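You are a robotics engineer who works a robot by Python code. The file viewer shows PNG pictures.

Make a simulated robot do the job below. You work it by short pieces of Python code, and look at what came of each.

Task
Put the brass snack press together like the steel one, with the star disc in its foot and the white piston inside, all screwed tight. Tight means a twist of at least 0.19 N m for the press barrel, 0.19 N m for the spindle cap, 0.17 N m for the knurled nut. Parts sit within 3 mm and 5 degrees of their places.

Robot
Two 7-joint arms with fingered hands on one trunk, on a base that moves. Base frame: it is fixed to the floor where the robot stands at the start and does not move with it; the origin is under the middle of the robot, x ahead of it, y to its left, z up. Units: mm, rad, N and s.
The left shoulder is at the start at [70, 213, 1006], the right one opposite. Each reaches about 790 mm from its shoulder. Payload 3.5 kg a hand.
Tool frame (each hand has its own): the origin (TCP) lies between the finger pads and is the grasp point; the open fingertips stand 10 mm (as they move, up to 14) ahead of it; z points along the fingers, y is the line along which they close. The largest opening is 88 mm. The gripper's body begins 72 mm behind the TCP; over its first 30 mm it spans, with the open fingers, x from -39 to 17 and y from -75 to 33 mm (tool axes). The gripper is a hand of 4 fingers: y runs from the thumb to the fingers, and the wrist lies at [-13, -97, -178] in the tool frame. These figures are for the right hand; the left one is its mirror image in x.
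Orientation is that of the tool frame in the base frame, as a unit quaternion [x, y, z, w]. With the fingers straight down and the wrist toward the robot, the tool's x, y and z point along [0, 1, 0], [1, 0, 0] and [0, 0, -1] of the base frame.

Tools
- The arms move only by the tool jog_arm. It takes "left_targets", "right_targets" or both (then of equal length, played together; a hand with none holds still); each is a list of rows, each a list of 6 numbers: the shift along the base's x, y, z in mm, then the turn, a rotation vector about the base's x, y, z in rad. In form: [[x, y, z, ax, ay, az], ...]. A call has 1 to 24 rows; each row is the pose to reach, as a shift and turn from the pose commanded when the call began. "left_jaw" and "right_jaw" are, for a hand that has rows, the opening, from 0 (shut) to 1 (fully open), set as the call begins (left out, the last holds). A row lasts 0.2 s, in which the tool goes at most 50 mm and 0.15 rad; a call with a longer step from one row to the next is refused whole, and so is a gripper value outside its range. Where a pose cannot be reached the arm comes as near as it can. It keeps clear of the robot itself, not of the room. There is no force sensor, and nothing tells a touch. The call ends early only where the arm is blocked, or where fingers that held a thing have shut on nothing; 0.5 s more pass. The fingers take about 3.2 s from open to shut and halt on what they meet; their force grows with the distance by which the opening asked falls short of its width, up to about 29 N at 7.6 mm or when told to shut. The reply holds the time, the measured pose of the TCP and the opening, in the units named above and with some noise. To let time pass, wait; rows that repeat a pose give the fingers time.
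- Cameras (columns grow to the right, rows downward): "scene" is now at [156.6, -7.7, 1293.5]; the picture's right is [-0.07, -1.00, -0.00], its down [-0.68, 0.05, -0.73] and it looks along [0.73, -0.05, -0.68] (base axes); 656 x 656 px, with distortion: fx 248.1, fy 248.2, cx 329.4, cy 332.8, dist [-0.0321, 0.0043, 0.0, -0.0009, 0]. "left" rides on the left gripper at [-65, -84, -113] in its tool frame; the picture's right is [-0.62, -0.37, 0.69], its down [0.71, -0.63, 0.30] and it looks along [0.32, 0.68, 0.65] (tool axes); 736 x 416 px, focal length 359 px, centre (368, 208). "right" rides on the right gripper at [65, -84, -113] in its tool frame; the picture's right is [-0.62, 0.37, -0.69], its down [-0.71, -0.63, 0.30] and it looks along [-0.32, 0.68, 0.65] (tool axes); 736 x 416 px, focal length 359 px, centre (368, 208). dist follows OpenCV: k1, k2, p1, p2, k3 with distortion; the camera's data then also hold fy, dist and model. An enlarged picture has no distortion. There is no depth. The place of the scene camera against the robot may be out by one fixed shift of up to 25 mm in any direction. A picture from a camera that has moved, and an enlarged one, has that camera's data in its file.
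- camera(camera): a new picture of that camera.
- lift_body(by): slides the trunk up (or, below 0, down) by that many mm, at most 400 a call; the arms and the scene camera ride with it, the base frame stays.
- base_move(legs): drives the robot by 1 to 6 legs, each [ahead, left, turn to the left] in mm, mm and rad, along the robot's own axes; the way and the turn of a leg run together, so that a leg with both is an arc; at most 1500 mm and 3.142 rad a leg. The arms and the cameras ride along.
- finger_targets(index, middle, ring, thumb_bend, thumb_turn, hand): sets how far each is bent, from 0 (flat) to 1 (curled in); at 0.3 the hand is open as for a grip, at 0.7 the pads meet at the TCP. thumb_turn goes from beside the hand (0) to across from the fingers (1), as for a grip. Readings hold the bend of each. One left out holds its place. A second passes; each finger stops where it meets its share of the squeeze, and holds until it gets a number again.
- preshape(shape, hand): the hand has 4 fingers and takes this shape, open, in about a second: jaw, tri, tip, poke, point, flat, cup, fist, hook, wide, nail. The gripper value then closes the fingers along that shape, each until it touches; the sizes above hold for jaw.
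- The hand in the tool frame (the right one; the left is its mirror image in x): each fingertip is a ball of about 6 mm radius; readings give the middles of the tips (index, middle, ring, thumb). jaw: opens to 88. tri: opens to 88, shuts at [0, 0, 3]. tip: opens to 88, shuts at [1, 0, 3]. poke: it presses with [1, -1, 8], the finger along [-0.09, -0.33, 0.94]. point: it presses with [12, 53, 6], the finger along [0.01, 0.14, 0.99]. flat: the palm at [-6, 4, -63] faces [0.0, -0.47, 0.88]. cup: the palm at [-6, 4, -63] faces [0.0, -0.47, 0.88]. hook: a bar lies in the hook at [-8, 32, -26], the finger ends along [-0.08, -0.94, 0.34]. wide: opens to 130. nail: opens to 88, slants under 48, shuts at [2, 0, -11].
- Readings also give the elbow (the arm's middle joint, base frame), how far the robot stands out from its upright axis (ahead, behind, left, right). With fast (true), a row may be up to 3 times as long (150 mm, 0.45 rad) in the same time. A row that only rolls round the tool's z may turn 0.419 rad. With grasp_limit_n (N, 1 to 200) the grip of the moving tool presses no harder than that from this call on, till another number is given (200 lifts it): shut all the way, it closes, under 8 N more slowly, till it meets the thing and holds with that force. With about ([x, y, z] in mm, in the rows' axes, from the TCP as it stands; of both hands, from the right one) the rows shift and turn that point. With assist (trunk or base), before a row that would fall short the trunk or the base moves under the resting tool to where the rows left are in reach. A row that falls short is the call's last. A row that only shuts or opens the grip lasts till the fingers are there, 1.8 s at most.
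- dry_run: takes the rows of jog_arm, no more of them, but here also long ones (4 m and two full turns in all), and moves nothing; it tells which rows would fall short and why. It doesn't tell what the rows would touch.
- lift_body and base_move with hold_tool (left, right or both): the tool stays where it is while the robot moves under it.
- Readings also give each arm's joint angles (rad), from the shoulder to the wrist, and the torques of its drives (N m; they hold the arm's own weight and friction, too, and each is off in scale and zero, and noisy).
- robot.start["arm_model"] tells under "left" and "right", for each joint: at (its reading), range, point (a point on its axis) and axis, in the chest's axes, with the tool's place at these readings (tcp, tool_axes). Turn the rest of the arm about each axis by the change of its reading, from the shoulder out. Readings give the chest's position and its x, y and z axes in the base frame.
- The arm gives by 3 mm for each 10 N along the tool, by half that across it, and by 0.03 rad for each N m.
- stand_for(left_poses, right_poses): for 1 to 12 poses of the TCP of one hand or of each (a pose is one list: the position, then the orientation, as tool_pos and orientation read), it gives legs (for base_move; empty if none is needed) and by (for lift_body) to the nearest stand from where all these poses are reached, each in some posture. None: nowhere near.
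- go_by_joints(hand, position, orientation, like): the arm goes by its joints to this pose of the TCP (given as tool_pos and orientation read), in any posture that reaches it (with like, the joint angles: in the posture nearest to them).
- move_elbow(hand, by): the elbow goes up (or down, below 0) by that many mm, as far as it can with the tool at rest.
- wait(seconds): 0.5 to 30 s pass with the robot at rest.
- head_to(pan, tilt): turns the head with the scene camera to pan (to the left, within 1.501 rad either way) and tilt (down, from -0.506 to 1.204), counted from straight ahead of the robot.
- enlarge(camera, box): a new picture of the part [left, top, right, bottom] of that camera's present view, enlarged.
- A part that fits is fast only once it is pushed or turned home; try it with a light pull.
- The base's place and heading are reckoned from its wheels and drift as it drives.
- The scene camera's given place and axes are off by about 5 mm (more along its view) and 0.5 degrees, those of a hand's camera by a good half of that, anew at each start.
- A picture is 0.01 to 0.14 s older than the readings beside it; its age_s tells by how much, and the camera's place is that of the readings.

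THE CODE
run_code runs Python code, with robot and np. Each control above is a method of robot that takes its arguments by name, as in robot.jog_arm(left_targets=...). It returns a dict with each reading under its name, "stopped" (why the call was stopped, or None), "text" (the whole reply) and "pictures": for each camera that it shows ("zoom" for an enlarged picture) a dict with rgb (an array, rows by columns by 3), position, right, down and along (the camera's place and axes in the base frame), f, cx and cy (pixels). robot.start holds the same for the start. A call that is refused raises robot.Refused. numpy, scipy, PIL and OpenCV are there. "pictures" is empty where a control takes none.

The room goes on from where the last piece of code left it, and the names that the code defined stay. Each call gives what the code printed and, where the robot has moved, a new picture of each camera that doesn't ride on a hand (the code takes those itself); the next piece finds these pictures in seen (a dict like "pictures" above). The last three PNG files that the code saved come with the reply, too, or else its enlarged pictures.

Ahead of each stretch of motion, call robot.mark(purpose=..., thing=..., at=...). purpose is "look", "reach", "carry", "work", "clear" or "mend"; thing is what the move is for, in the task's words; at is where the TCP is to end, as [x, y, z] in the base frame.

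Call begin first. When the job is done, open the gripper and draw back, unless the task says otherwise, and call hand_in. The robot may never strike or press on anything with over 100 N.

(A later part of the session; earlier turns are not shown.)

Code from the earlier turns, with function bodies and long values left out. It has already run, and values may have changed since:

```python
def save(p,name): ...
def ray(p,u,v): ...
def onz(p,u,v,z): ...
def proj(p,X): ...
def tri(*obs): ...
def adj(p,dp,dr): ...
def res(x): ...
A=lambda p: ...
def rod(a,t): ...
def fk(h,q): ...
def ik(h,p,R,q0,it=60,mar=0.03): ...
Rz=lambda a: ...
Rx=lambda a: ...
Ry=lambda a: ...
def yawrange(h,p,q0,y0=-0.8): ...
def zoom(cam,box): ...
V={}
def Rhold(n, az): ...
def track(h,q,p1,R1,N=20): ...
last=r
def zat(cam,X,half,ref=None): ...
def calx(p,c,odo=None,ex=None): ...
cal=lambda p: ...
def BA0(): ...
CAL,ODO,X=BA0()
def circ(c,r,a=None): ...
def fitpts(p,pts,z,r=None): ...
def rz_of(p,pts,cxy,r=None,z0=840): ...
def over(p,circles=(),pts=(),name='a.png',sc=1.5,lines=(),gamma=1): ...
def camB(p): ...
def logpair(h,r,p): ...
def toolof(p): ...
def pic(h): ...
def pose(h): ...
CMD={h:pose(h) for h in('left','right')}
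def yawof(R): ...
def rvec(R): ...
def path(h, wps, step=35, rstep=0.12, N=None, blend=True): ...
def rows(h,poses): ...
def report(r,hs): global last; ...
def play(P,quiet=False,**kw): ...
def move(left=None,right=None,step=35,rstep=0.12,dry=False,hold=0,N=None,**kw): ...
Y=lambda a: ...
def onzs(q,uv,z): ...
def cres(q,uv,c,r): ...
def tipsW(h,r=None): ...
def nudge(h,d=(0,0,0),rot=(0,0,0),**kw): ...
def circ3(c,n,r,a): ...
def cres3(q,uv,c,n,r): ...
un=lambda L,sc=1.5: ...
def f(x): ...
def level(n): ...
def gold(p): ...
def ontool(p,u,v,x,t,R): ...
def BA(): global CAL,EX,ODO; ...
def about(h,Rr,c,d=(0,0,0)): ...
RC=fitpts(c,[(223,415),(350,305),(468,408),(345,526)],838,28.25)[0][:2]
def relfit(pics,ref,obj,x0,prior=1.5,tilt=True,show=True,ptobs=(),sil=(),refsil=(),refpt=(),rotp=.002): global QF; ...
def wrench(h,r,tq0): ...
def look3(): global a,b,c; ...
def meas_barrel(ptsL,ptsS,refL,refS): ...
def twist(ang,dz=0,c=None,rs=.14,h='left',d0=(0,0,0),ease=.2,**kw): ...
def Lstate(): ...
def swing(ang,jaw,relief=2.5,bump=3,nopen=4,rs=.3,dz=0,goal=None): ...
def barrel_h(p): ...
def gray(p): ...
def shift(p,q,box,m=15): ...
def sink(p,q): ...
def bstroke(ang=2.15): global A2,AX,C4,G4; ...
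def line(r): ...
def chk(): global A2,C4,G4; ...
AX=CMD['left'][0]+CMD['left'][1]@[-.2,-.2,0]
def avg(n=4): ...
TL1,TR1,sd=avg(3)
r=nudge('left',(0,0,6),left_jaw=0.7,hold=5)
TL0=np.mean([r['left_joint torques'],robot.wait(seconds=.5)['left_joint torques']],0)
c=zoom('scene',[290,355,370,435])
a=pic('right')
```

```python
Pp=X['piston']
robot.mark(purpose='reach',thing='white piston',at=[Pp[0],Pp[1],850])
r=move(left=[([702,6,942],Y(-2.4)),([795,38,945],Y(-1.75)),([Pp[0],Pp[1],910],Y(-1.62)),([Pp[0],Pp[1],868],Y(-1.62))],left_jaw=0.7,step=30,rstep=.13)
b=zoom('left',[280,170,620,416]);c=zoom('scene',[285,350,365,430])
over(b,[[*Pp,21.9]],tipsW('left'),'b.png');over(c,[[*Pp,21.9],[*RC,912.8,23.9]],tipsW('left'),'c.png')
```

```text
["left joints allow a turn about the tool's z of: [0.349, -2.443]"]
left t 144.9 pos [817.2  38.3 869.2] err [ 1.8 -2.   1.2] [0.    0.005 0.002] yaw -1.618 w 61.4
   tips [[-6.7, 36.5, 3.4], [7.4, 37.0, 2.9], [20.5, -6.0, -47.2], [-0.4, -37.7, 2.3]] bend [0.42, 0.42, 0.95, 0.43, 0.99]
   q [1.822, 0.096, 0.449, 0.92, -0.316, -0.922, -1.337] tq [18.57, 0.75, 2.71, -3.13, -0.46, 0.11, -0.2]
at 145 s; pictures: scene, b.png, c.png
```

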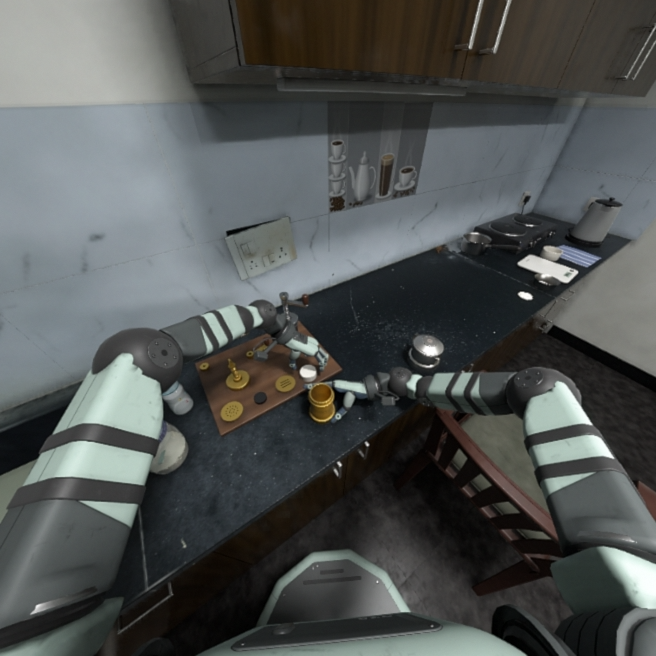

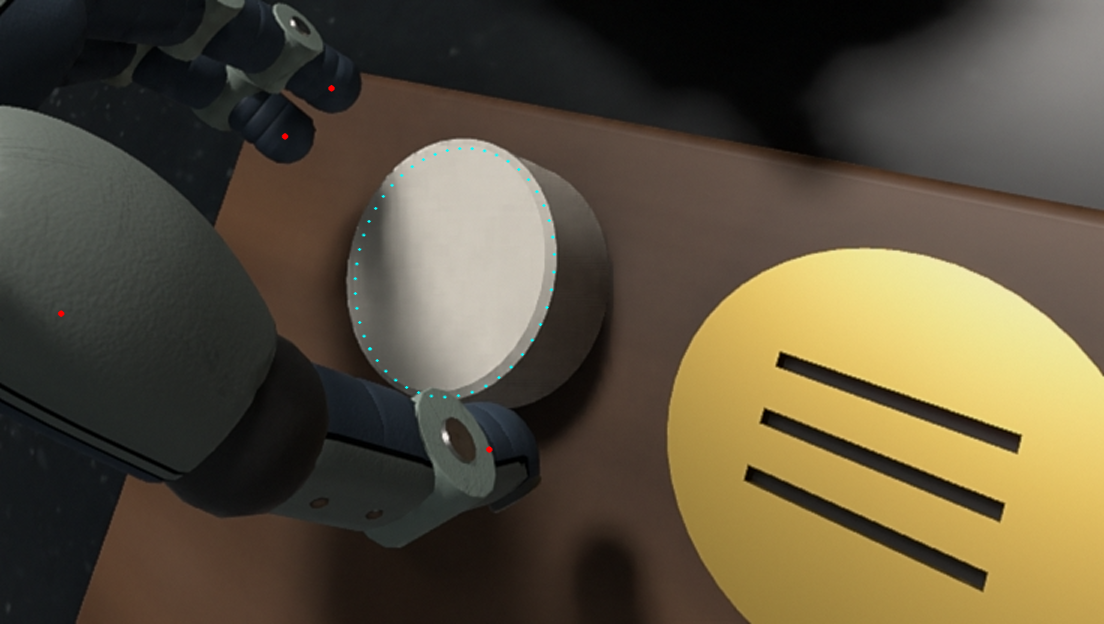

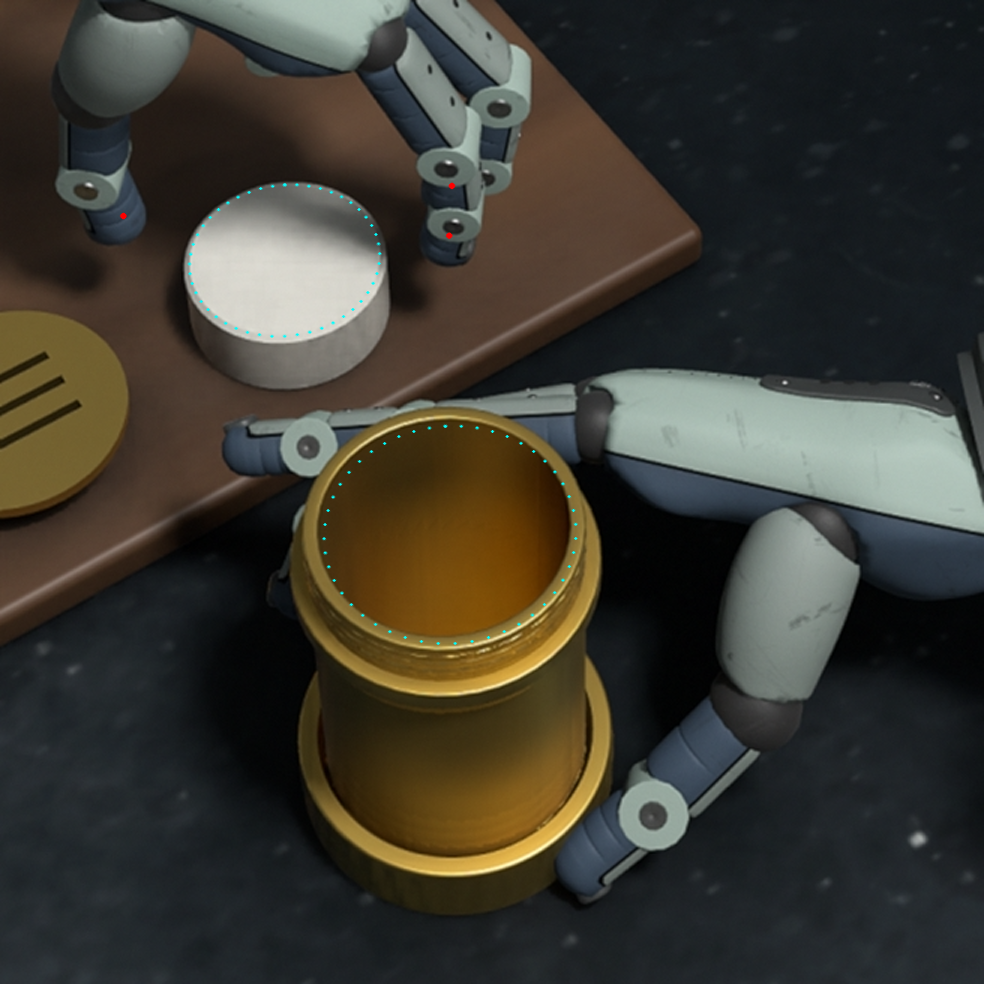

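```python
ob=[(0,un([(317,530),(450,419),(571,520),(440,637)]),0,23.9),(0,un([(318,735),(453,856),(594,730)]),-74.8,28.25)]
print(fitpts(c,ob[0][1],912.8,23.9),fitpts(c,ob[1][1],838,28.25))
BC=fitpts(c,ob[0][1],912.8,23.9)[0][:2]
r=move(left=[([Pp[0],Pp[1]+.3,848.3],Y(-1.62))],step=10,left_jaw=.64,quiet=True)
r=nudge('left',left_jaw=0,grasp_limit_n=10)
b=zoom('left',[280,170,620,416]);c=zoom('scene',[285,350,335,400])
over(b,[[*Pp,21.9]],tipsW('left'),'b.png',sc=1);over(c,[[*Pp,21.9]],tipsW('left'),'c.png',sc=1)
```

```text
(array([702.039,   5.778,  20.   ]), np.float64(0.26)) (array([701.999,   5.587,  20.   ]), np.float64(0.32))
["left joints allow a turn about the tool's z of: [0.349, -2.443]"]
left t 147.3 pos [815.5  39.3 849.3] err [ 0.2 -1.3  1. ] [-0.     0.004 -0.   ] yaw -1.62 w 40.0
   tips [[-7.4, 26.3, 3.5], [7.4, 26.0, 3.0], [21.1, -6.2, -50.1], [-0.1, -26.9, 1.8]] bend [0.51, 0.52, 0.98, 0.53, 1.0]
   q [1.78, 0.091, 0.44, 0.899, -0.321, -0.904, -1.351] tq [18.32, 0.26, 2.72, -2.95, -0.37, 0.05, -0.16]
at 147 s; pictures: scene, b.png, c.png
```

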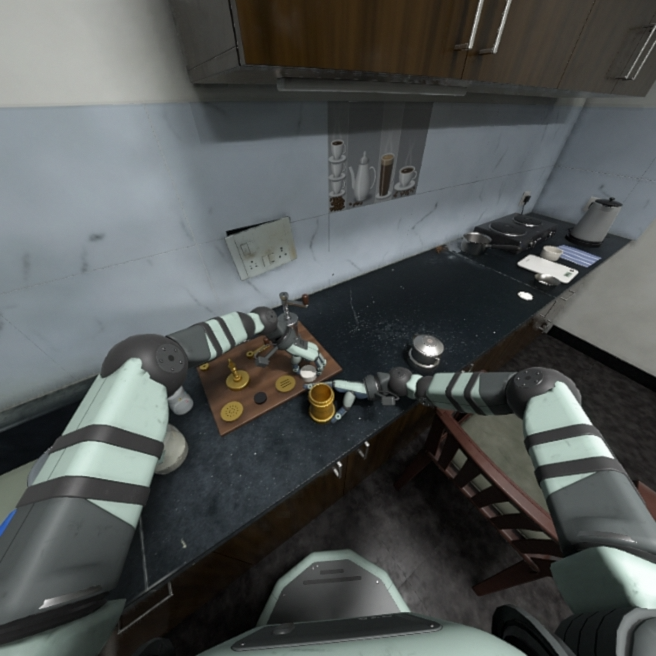

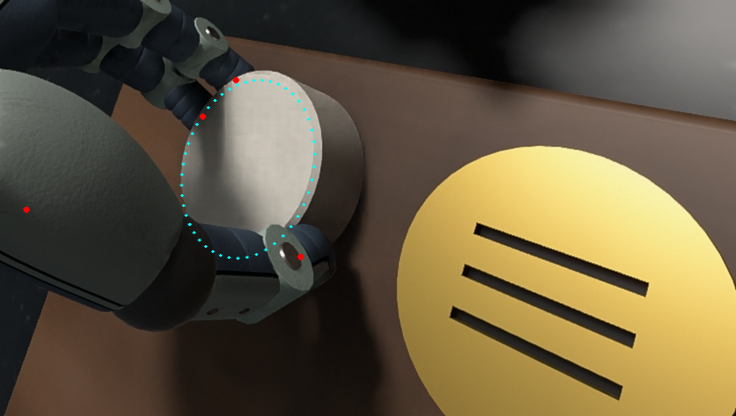

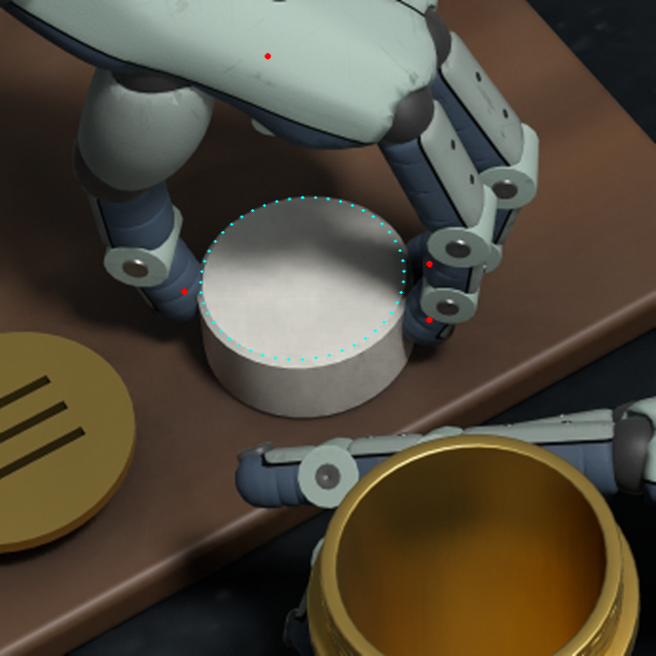

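```python
robot.mark(purpose='carry',thing='white piston',at=[BC[0],BC[1],922])
r=move(left=[([Pp[0],Pp[1],915],Y(-1.6)),([795,35,945],Y(-1.55)),([712,8,945],Y(-1.35)),([BC[0],BC[1],932.5],Y(-1.3))],step=28)
a=zoom('right',[250,10,500,160]);b=zoom('left',[320,185,600,370]);c=zat('scene',[*BC,920],22)
save(np.vstack([a['rgb'],b['rgb']]),'a.png');save(c,'c.png')
```

```text
["left joints allow a turn about the tool's z of: [2.618, -1.571]"]
left t 149.8 pos [702.3   7.2 934.8] err [0.2 1.4 2.3] [-0.002 -0.     0.001] yaw -1.299 w 40.1
   tips [[-7.4, 26.3, 3.5], [7.4, 26.0, 3.0], [23.0, -4.2, -54.9], [-1.4, -25.7, 1.4]] bend [0.51, 0.52, 1.0, 0.51, 1.0]
   q [2.327, 0.18, 0.485, 1.806, -0.124, -0.319, -1.086] tq [13.61, 1.34, 3.23, -2.71, -0.61, 0.09, -0.19]
at 150 s; pictures: scene, a.png, c.png
```

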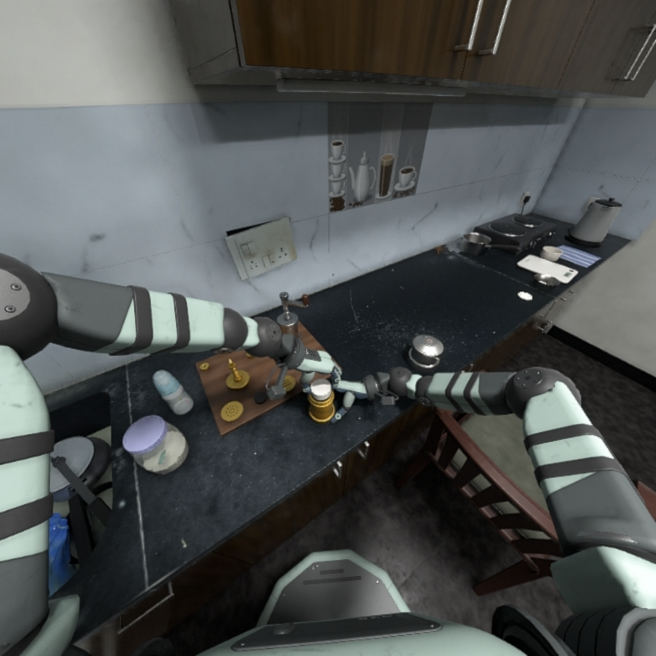

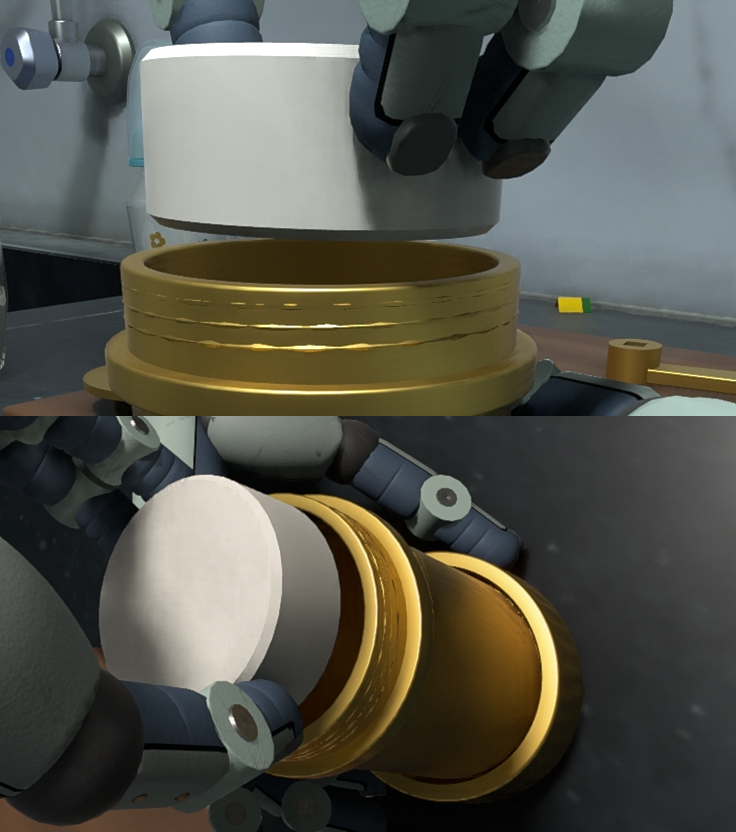

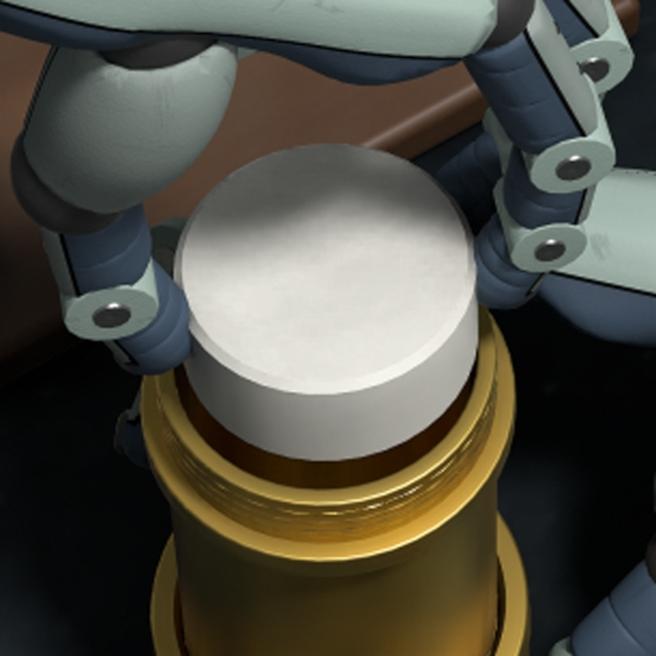

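```python
ZT=912.8
ref=[(0,[(143,261),(499,262),(320,284)],[*BC,ZT],23.9),(0,[(121,264),(521,266)],[*BC,ZT-.4],26.8),(0,[(106,346),(537,347)],[*BC,ZT-11.7],29.85),
(1,[(364,195),(340,275),(335,114)],[*BC,ZT],23.9),(1,[(421,205),(380,319)],[*BC,ZT-11.5],29.85),(1,[(541,265),(450,369),(455,142)],[*BC,838],28.25),
(2,[(330,489),(173,380),(230,459),(430,448),(478,360)],[*BC,ZT],23.9),(2,[(141,410),(515,390),(330,561)],[*BC,ZT-11.5],29.85)]
obj=[(0,[(145,213),(320,230),(499,220)],1.2,23.2),(0,[(140,62),(300,57)],18.7,23.2),(1,[(341,185),(320,110),(312,272)],1.2,23.2),(1,[(283,160),(207,59),(99,195)],18.7,23.2),
(2,[(330,460),(430,424),(230,427)],1.2,23.2),(2,[(174,275),(476,265),(325,395)],18.7,23.2)]
pp,npp=relfit([a,b,c],ref,obj,[*BC,917],prior=[3,1.5,.5],rotp=[.006,.003,.001]);print(BC)
p1,R1_=about('left',level(npp),pp,[BC[0]-pp[0],BC[1]-pp[1],-2])
if np.hypot(*(pp[:2]-BC))<2.5 and np.hypot(*npp[:2])<.04:
    r=move(left=[(p1,R1_),(p1-[0,0,pp[2]-2-(ZT-6)],R1_)],step=4)
a=zoom('right',[250,10,500,160]);b=zoom('left',[320,185,600,370]);c=zat('scene',[*BC,920],22)
save(np.vstack([a['rgb'],b['rgb']]),'a.png');save(c,'c.png')
```

```text
obj [702.13   5.19 917.34] n [ 0.016 -0.004] sd [0.002 0.219 0.215 0.007 0.009] cam shifts [ 0.5  1.5  0.3  1.2 -1.  -0.6 -0.  -0.2 -0.1] rms 0.68 max 2.8
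[702.039   5.778]
["left joints allow a turn about the tool's z of: [2.618, -1.571]"]
left t 151.1 pos [702.8   5.9 924. ] err [ 1.1 -0.6  2. ] [0.001 0.004 0.001] yaw -1.299 w 39.8
   tips [[-7.4, 26.3, 3.5], [6.9, 27.0, 4.2], [23.0, -4.2, -54.9], [-0.4, -26.9, 2.3]] bend [0.52, 0.52, 1.0, 0.5, 1.0]
   q [2.309, 0.176, 0.476, 1.822, -0.129, -0.278, -1.103] tq [13.47, 0.03, 3.52, -1.79, -0.68, 0.08, -0.15]
at 151 s; pictures: scene, a.png, c.png
```

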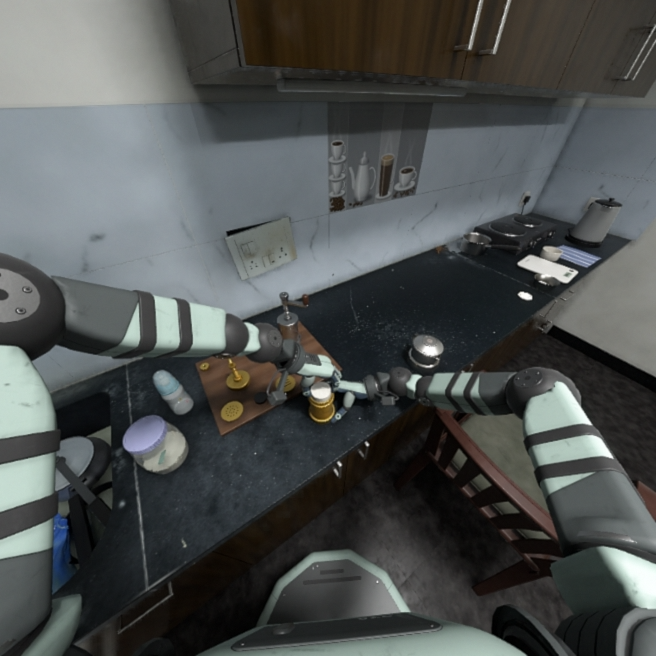

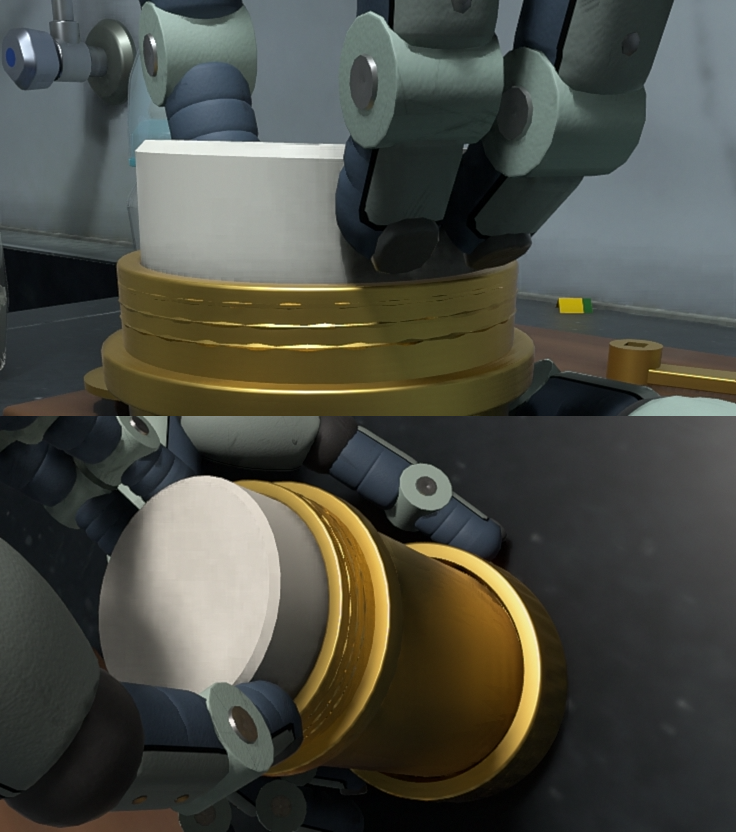

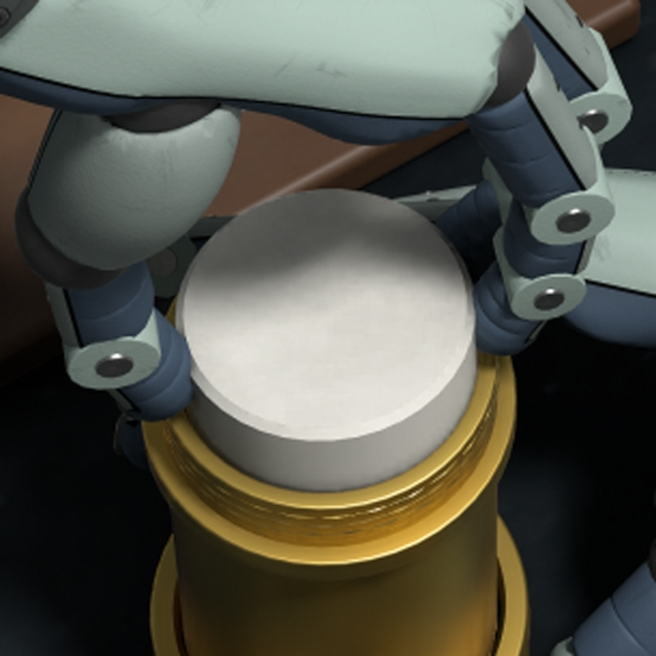

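```python
robot.mark(purpose='clear',thing='white piston',at=[BC[0],BC[1],922])
r=nudge('left',(0,0,-1),left_jaw=.62,hold=4)
a=zoom('right',[250,10,500,160]);b=zoom('left',[320,185,600,370]);c=zat('scene',[*BC,920],22)
save(np.vstack([a['rgb'],b['rgb']]),'a.png');save(c,'c.png')
```

```text
["left joints allow a turn about the tool's z of: [2.618, -1.571]"]
left t 152.4 pos [700.3   6.8 922.1] err [-1.4  0.3  1.2] [0.001 0.005 0.002] yaw -1.298 w 53.6
   tips [[-7.9, 33.0, 2.6], [6.8, 32.6, 4.0], [21.0, -5.5, -47.5], [0.1, -34.5, 2.0]] bend [0.46, 0.45, 0.96, 0.46, 0.99]
   q [2.306, 0.176, 0.475, 1.822, -0.131, -0.274, -1.107] tq [14.01, 0.55, 3.21, -2.49, -0.49, 0.17, -0.17]
at 152 s; pictures: scene, a.png, c.png
```

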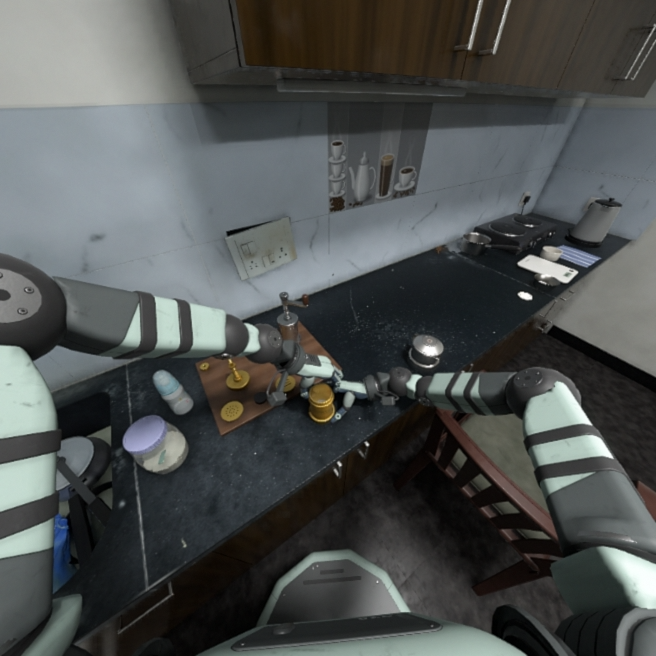

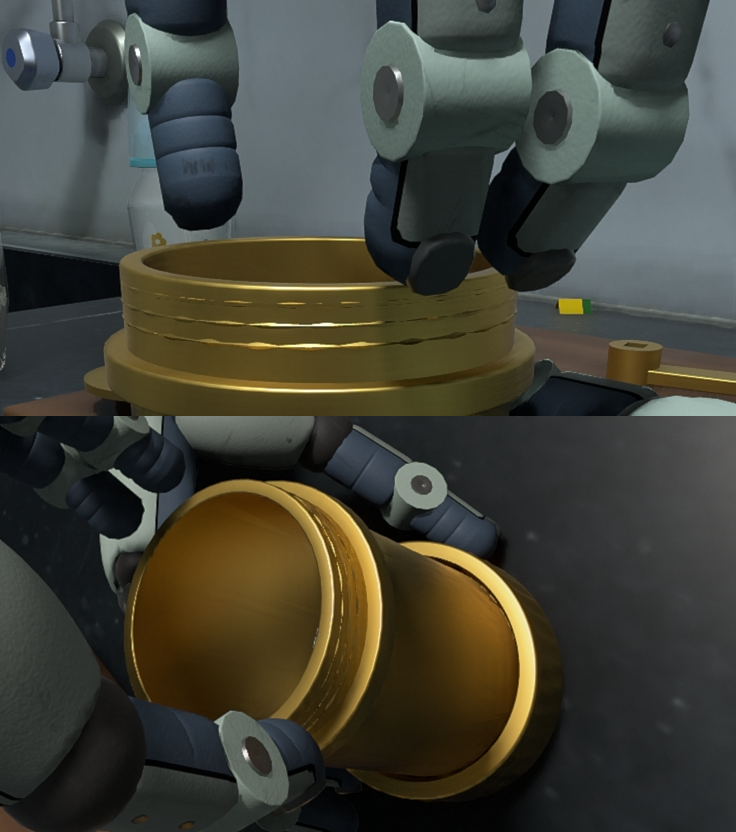

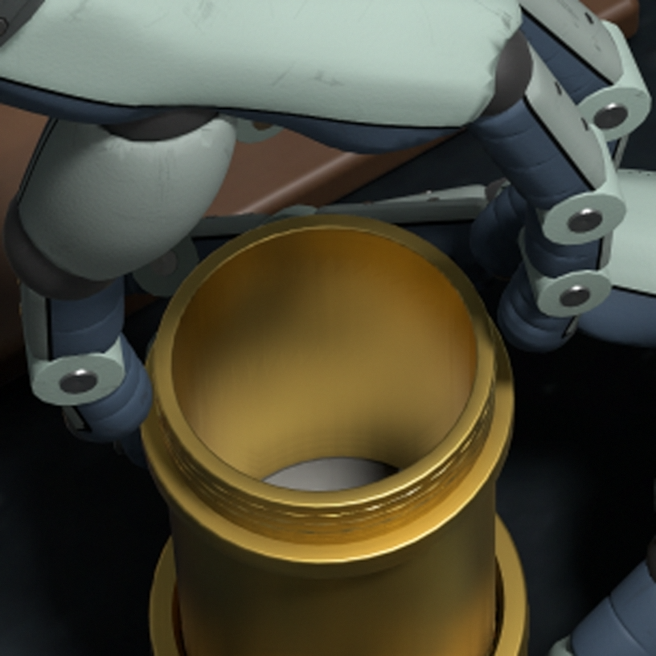

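```python
BC=fitpts(c,[(171,365),(330,228),(477,355),(322,491)],ZT,23.9)[0][:2];print(BC)
print('piston top',rz_of(c,[(332,457),(280,471),(385,464)],BC,23.2,z0=850))
Sp=X['tip']
robot.mark(purpose='reach',thing='spindle cap',at=[Sp[0],Sp[1],897])
r=move(left=[([703,12,945],Y(-1.28)),([790,215,962],Y(-.8)),([Sp[0],Sp[1],950],Y(-.7)),([Sp[0],Sp[1],925],Y(-.7))],left_jaw=.42,step=32)
b=zoom('left',[320,185,600,370]);c=zat('scene',[*Sp[:2],900],28)
T=tipsW('left');over(b,[[*Sp[:2],905.35,9.05]],np.r_[T,[Sp]],'b.png');over(c,[[*Sp[:2],905.35,9.05]],np.r_[T,[Sp]],'c.png',sc=1)
```

```text
[701.568   6.465]
piston top (array([ 23.2  , 845.572]), np.float64(0.19))
["left joints allow a turn about the tool's z of: [1.396, -2.443]"]
left t 155.0 pos [806.2 237.7 926. ] err [0.7 1.4 1. ] [-0.003  0.002 -0.003] yaw -0.703 w 36.4
   tips [[-7.1, 24.1, 2.5], [6.9, 24.1, 3.6], [20.8, -5.0, -45.8], [0.1, -25.4, 1.5]] bend [0.53, 0.53, 0.95, 0.53, 1.0]
   q [2.304, 0.517, 0.216, 1.571, -0.049, -0.37, -1.019] tq [15.29, -3.15, 3.27, -2.65, -0.5, 0.28, -0.2]
at 155 s; pictures: scene, b.png, c.png
```

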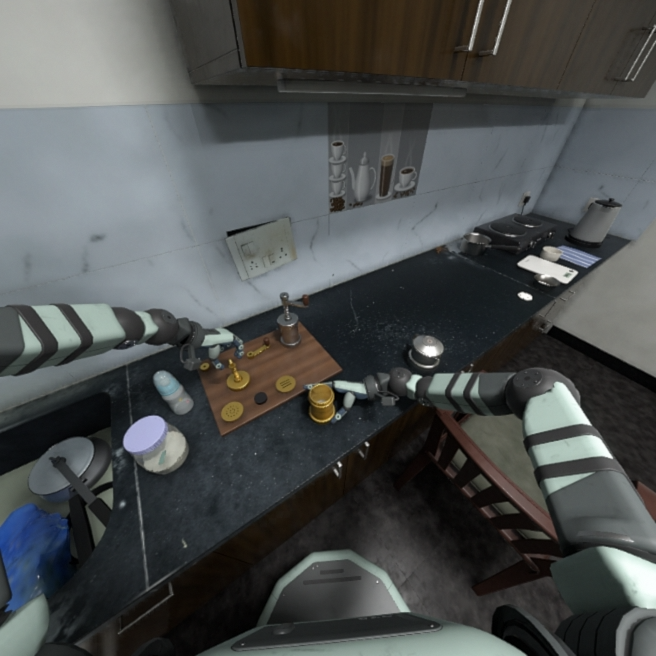

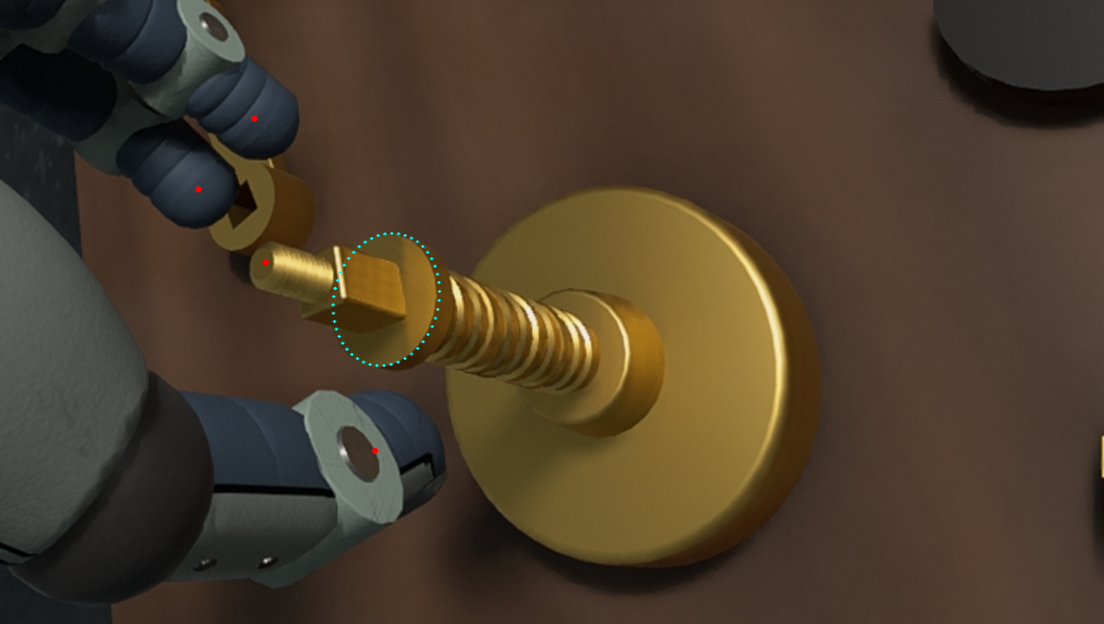

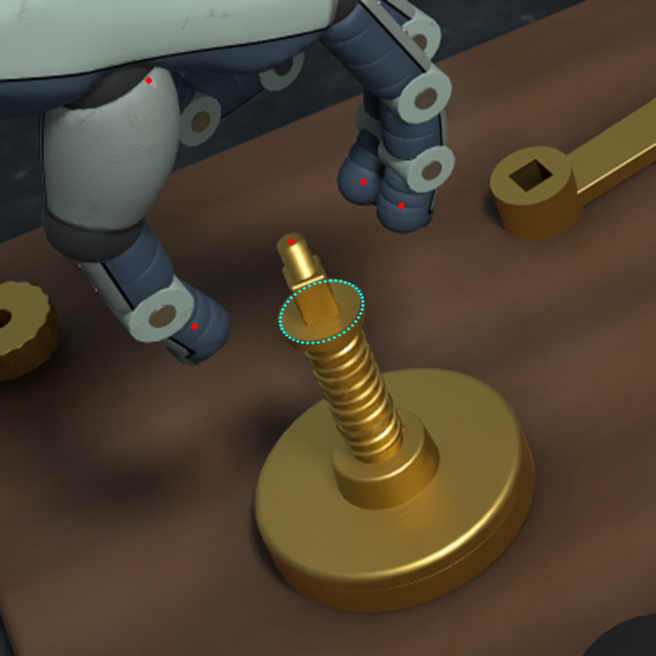

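```python
V['l7']=b;V['s7']=c
r=move(left=[([Sp[0]-.3,Sp[1]+.2,895],Y(-.7))],step=14,left_jaw=.32,quiet=True)
r=nudge('left',left_jaw=0,grasp_limit_n=9)
b=zoom('left',[280,185,600,370]);c=zat('scene',[*Sp[:2],880],28)
T=tipsW('left');over(b,[[*Sp[:2],905.35,9.05],[*Sp[:2],832.45,31.5]],np.r_[T,[Sp]],'b.png');over(c,[[*Sp[:2],905.35,9.05],[*Sp[:2],832.45,31.5]],np.r_[T,[Sp]],'c.png',sc=1)
```

```text
["left joints allow a turn about the tool's z of: [1.396, -2.443]"]
left t 158.0 pos [804.3 236.4 895.8] err [-0.9 -0.1  0.8] [-0.003  0.003 -0.006] yaw -0.706 w 5.8
   tips [[-6.7, 7.3, 4.7], [7.2, 7.3, 3.5], [20.8, -5.6, -49.9], [-0.2, -10.8, 2.4]] bend [0.68, 0.7, 0.98, 0.66, 1.0]
   q [2.229, 0.518, 0.216, 1.562, -0.08, -0.316, -1.038] tq [15.29, -2.53, 3.04, -2.73, -0.32, 0.21, -0.18]
at 158 s; pictures: scene, b.png, c.png
```

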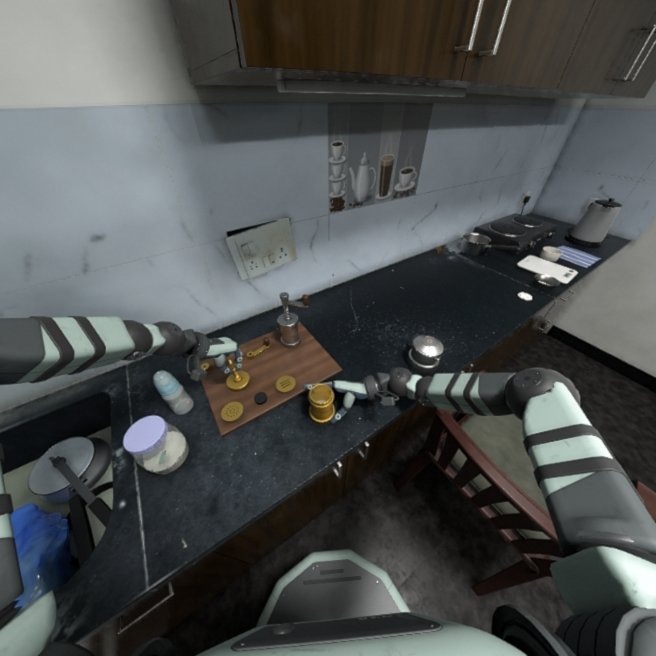

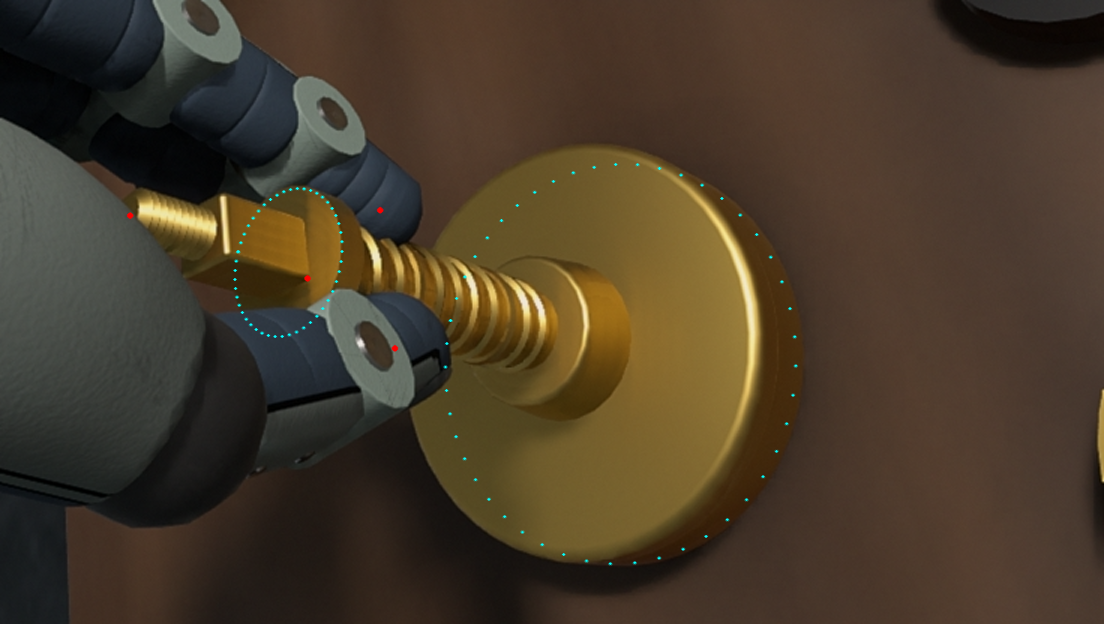

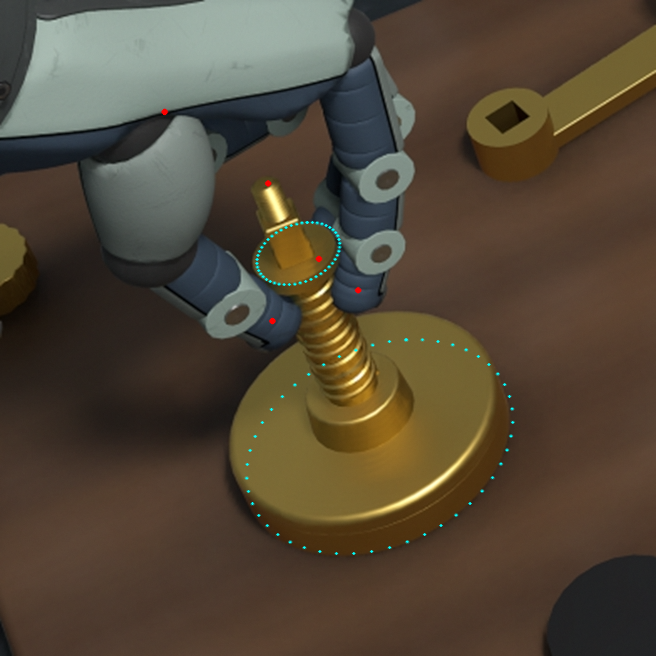

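```python
robot.mark(purpose='carry',thing='spindle cap',at=[BC[0],BC[1],971])
b0=b
r=nudge('left',(0,0,22),step=9)
b=zoom('left',[280,185,600,370]);sh=shift(b0,b,(330,90,545,385),40);print(sh)
if abs(sh[:2]).max()<25 and r['left_grip_width']>2:
    r=move(left=[([790,205,975],Y(-.6)),([712,30,998],Y(-.1)),([BC[0],BC[1],995],Y(-.05)),([BC[0],BC[1],981],Y(-.05))],step=26)
a=zoom('right',[240,5,510,165]);b=zoom('left',[320,185,660,390]);c=zat('scene',[*BC,930],28)
save(np.vstack([a['rgb'],b['rgb']]),'a.png');save(c,'c.png')
```

```text
["left joints allow a turn about the tool's z of: [1.396, -2.443]"]
left t 159.1 pos [804.6 236.6 917.7] err [-0.6  0.2  0.7] [-0.004  0.004 -0.005] yaw -0.705 w 5.3
   tips [[-8.0, 7.2, 4.4], [7.8, 6.5, 2.4], [20.8, -3.6, -55.0], [0.8, -11.1, 2.2]] bend [0.68, 0.7, 1.0, 0.66, 1.0]
   q [2.29, 0.515, 0.209, 1.58, -0.063, -0.349, -1.023] tq [15.58, -3.97, 4.16, -3.69, -0.73, 0.3, -0.13]
[2.67 4.01 0.96]
["left joints allow a turn about the tool's z of: [3.84, -0.349]"]
left t 162.5 pos [702.    6.3 982.7] err [ 0.4 -0.1  1.7] [ 0.     0.001 -0.006] yaw -0.056 w 5.2
   tips [[-7.8, 6.7, 4.1], [7.8, 6.5, 2.4], [21.2, -3.7, -54.7], [0.8, -11.1, 2.2]] bend [0.69, 0.7, 1.0, 0.66, 1.0]
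   q [2.613, -0.112, 0.719, 1.986, 0.585, -0.047, 0.333] tq [12.51, 5.24, 1.31, -3.67, 0.64, 0.58, -0.19]
at 162 s; pictures: scene, a.png, c.png
```

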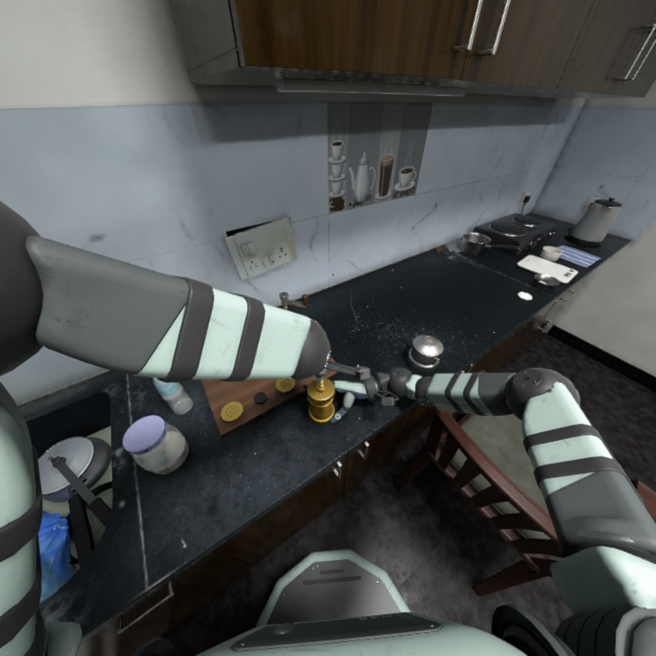

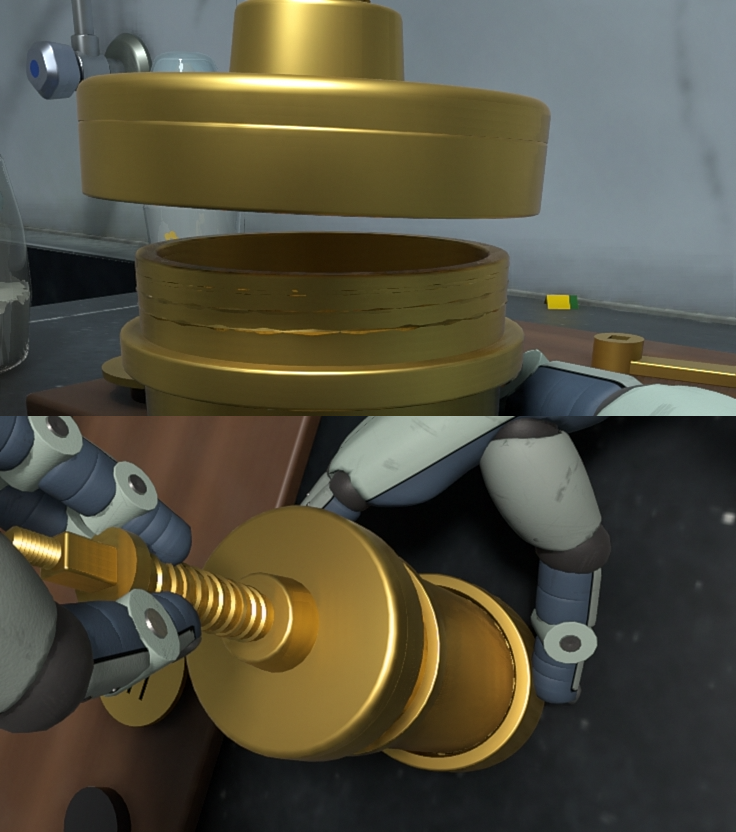

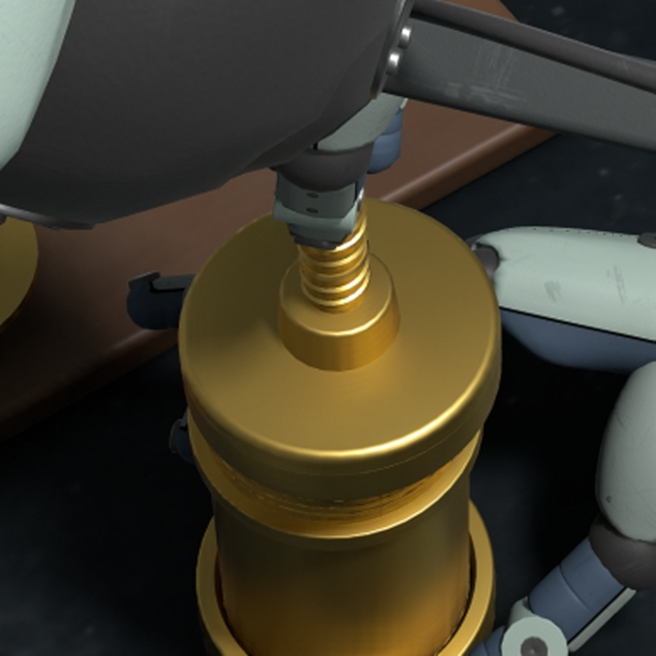

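```python
ref=[(0,[(156,252),(489,254),(320,232)],[*BC,ZT],23.9),(0,[(135,256),(509,258)],[*BC,ZT-.4],26.8),(0,[(120,333),(524,334),(320,374)],[*BC,ZT-11.7],29.85),
(1,[(440,235),(400,325)],[*BC,ZT-11.9],29.85),(1,[(516,255),(450,342),(440,167)],[*BC,838],28.25),
(2,[(190,430),(335,536),(440,497),(240,502)],[*BC,ZT-11.5],29.85),(2,[(214,570),(478,560)],[*BC,838],28.25),(2,[(196,580),(496,565)],[*BC,837.7],32.25)]
obj=[(0,[(83,194),(541,213),(320,215),(200,208),(440,218)],0,31.5),(0,[(79,120),(548,141),(320,127)],9.6,31.5),(1,[(426,222),(380,322)],0,31.5),(2,[(340,502),(440,467),(240,466)],0,31.5),(2,[(338,371),(279,322),(399,315)],14.3,12),(1,[(319,208)],14.3,12),(1,[(137,140),(115,112)],72.9,9.05)]
sil=[(0,[(78,100),(550,120)],31.5),(2,[(179,350),(501,340)],31.5),(1,[(300,89),(320,344)],31.5),(2,[(367,220),(369,280),(300,280)],6.6)]
pc,nc=relfit([a,b,c],ref,obj,[*BC,919],prior=[3,1.5,.5],rotp=[.006,.003,.001],sil=sil);print(BC)
t,R=toolof(b);print(R.T@(pc+nc*60-t), CMD['left'][1].T@(pc+nc*60-CMD['left'][0]))
```

```text
obj [699.85   4.88 918.96] n [0.043 0.021] sd [0.176 0.214 0.201 0.005 0.005] cam shifts [ 1.1  1.7  0.2  0.3 -0.3 -1.2 -0.2  0.1 -0.2] rms 0.94 max 3.0
[701.568   6.465]
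[-0.181  0.447  3.759] [-0.306  0.864  2.035]
at 162 s; pictures: none, as the robot has not moved
```

```python
p1,R1_=about('left',level(nc),pc,[BC[0]-pc[0],BC[1]-pc[1],-3.5])
tq0=np.array(last['left_joint torques'])
r=move(left=[(p1,R1_)],step=3,rstep=.03,quiet=True)
a0=zoom('right',[240,5,510,165]);c0_=zat('scene',[*BC,930],28)
save(a0,'a.png');save(c0_,'c.png')
```

```text
at 163 s; pictures: scene, a.png, c.png
```

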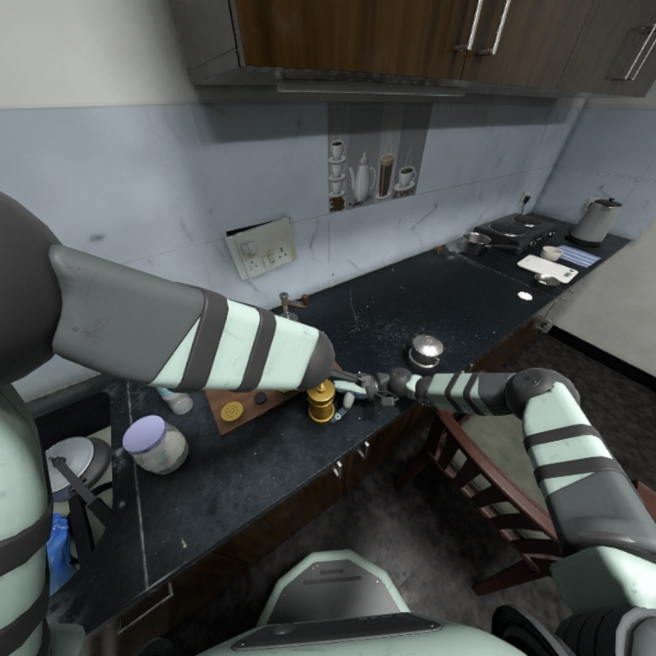

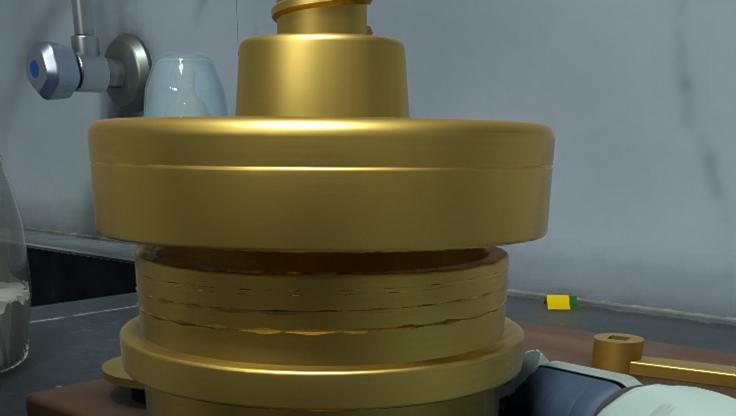

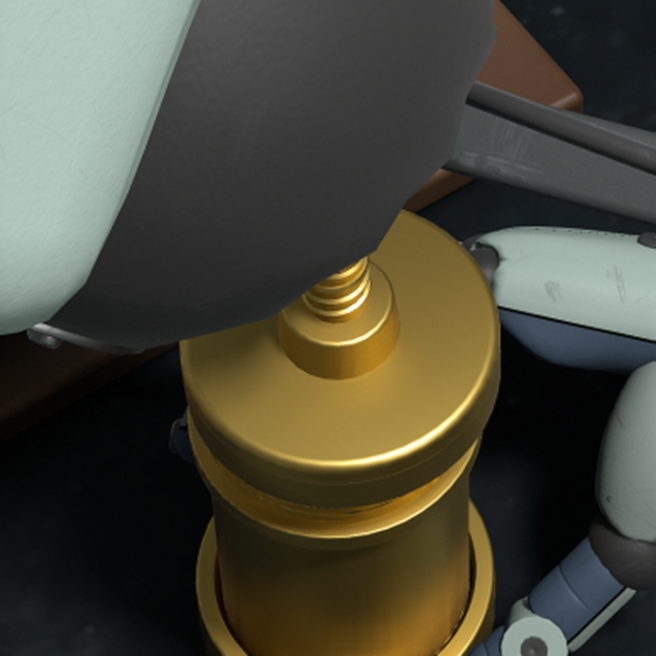

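```python
p1,R1_=CMD['left']
r=move(left=[(p1+[.2,1.8,-1],R1_),(p1+[.2,1.8,-9],R1_)],step=2.5)
print(wrench('left',r,tq0))
a=zoom('right',[240,5,510,165]);b=zoom('left',[320,185,660,390]);c=zoom('scene',[293,367,349,423])
save(np.vstack([a['rgb'],b['rgb']]),'a.png');save(c,'c.png')
```

```text
["left joints allow a turn about the tool's z of: [3.84, -0.175]"]
left t 164.6 pos [702.4   7.8 970.8] err [ 1.6 -0.8  2.3] [ 0.    -0.005 -0.004] yaw -0.054 w 3.0
   tips [[-7.8, 6.7, 4.1], [6.6, 6.1, 3.1], [21.2, -3.7, -54.7], [0.2, -9.3, 1.4]] bend [0.68, 0.7, 1.0, 0.67, 1.0]
   q [2.604, -0.15, 0.717, 2.021, 0.606, 0.035, 0.374] tq [9.48, 3.8, 1.27, -1.74, 0.6, -0.21, -0.2]
[-0.97  -1.784 -7.08   0.618 -0.28   0.521]
at 165 s; pictures: scene, a.png, c.png
```

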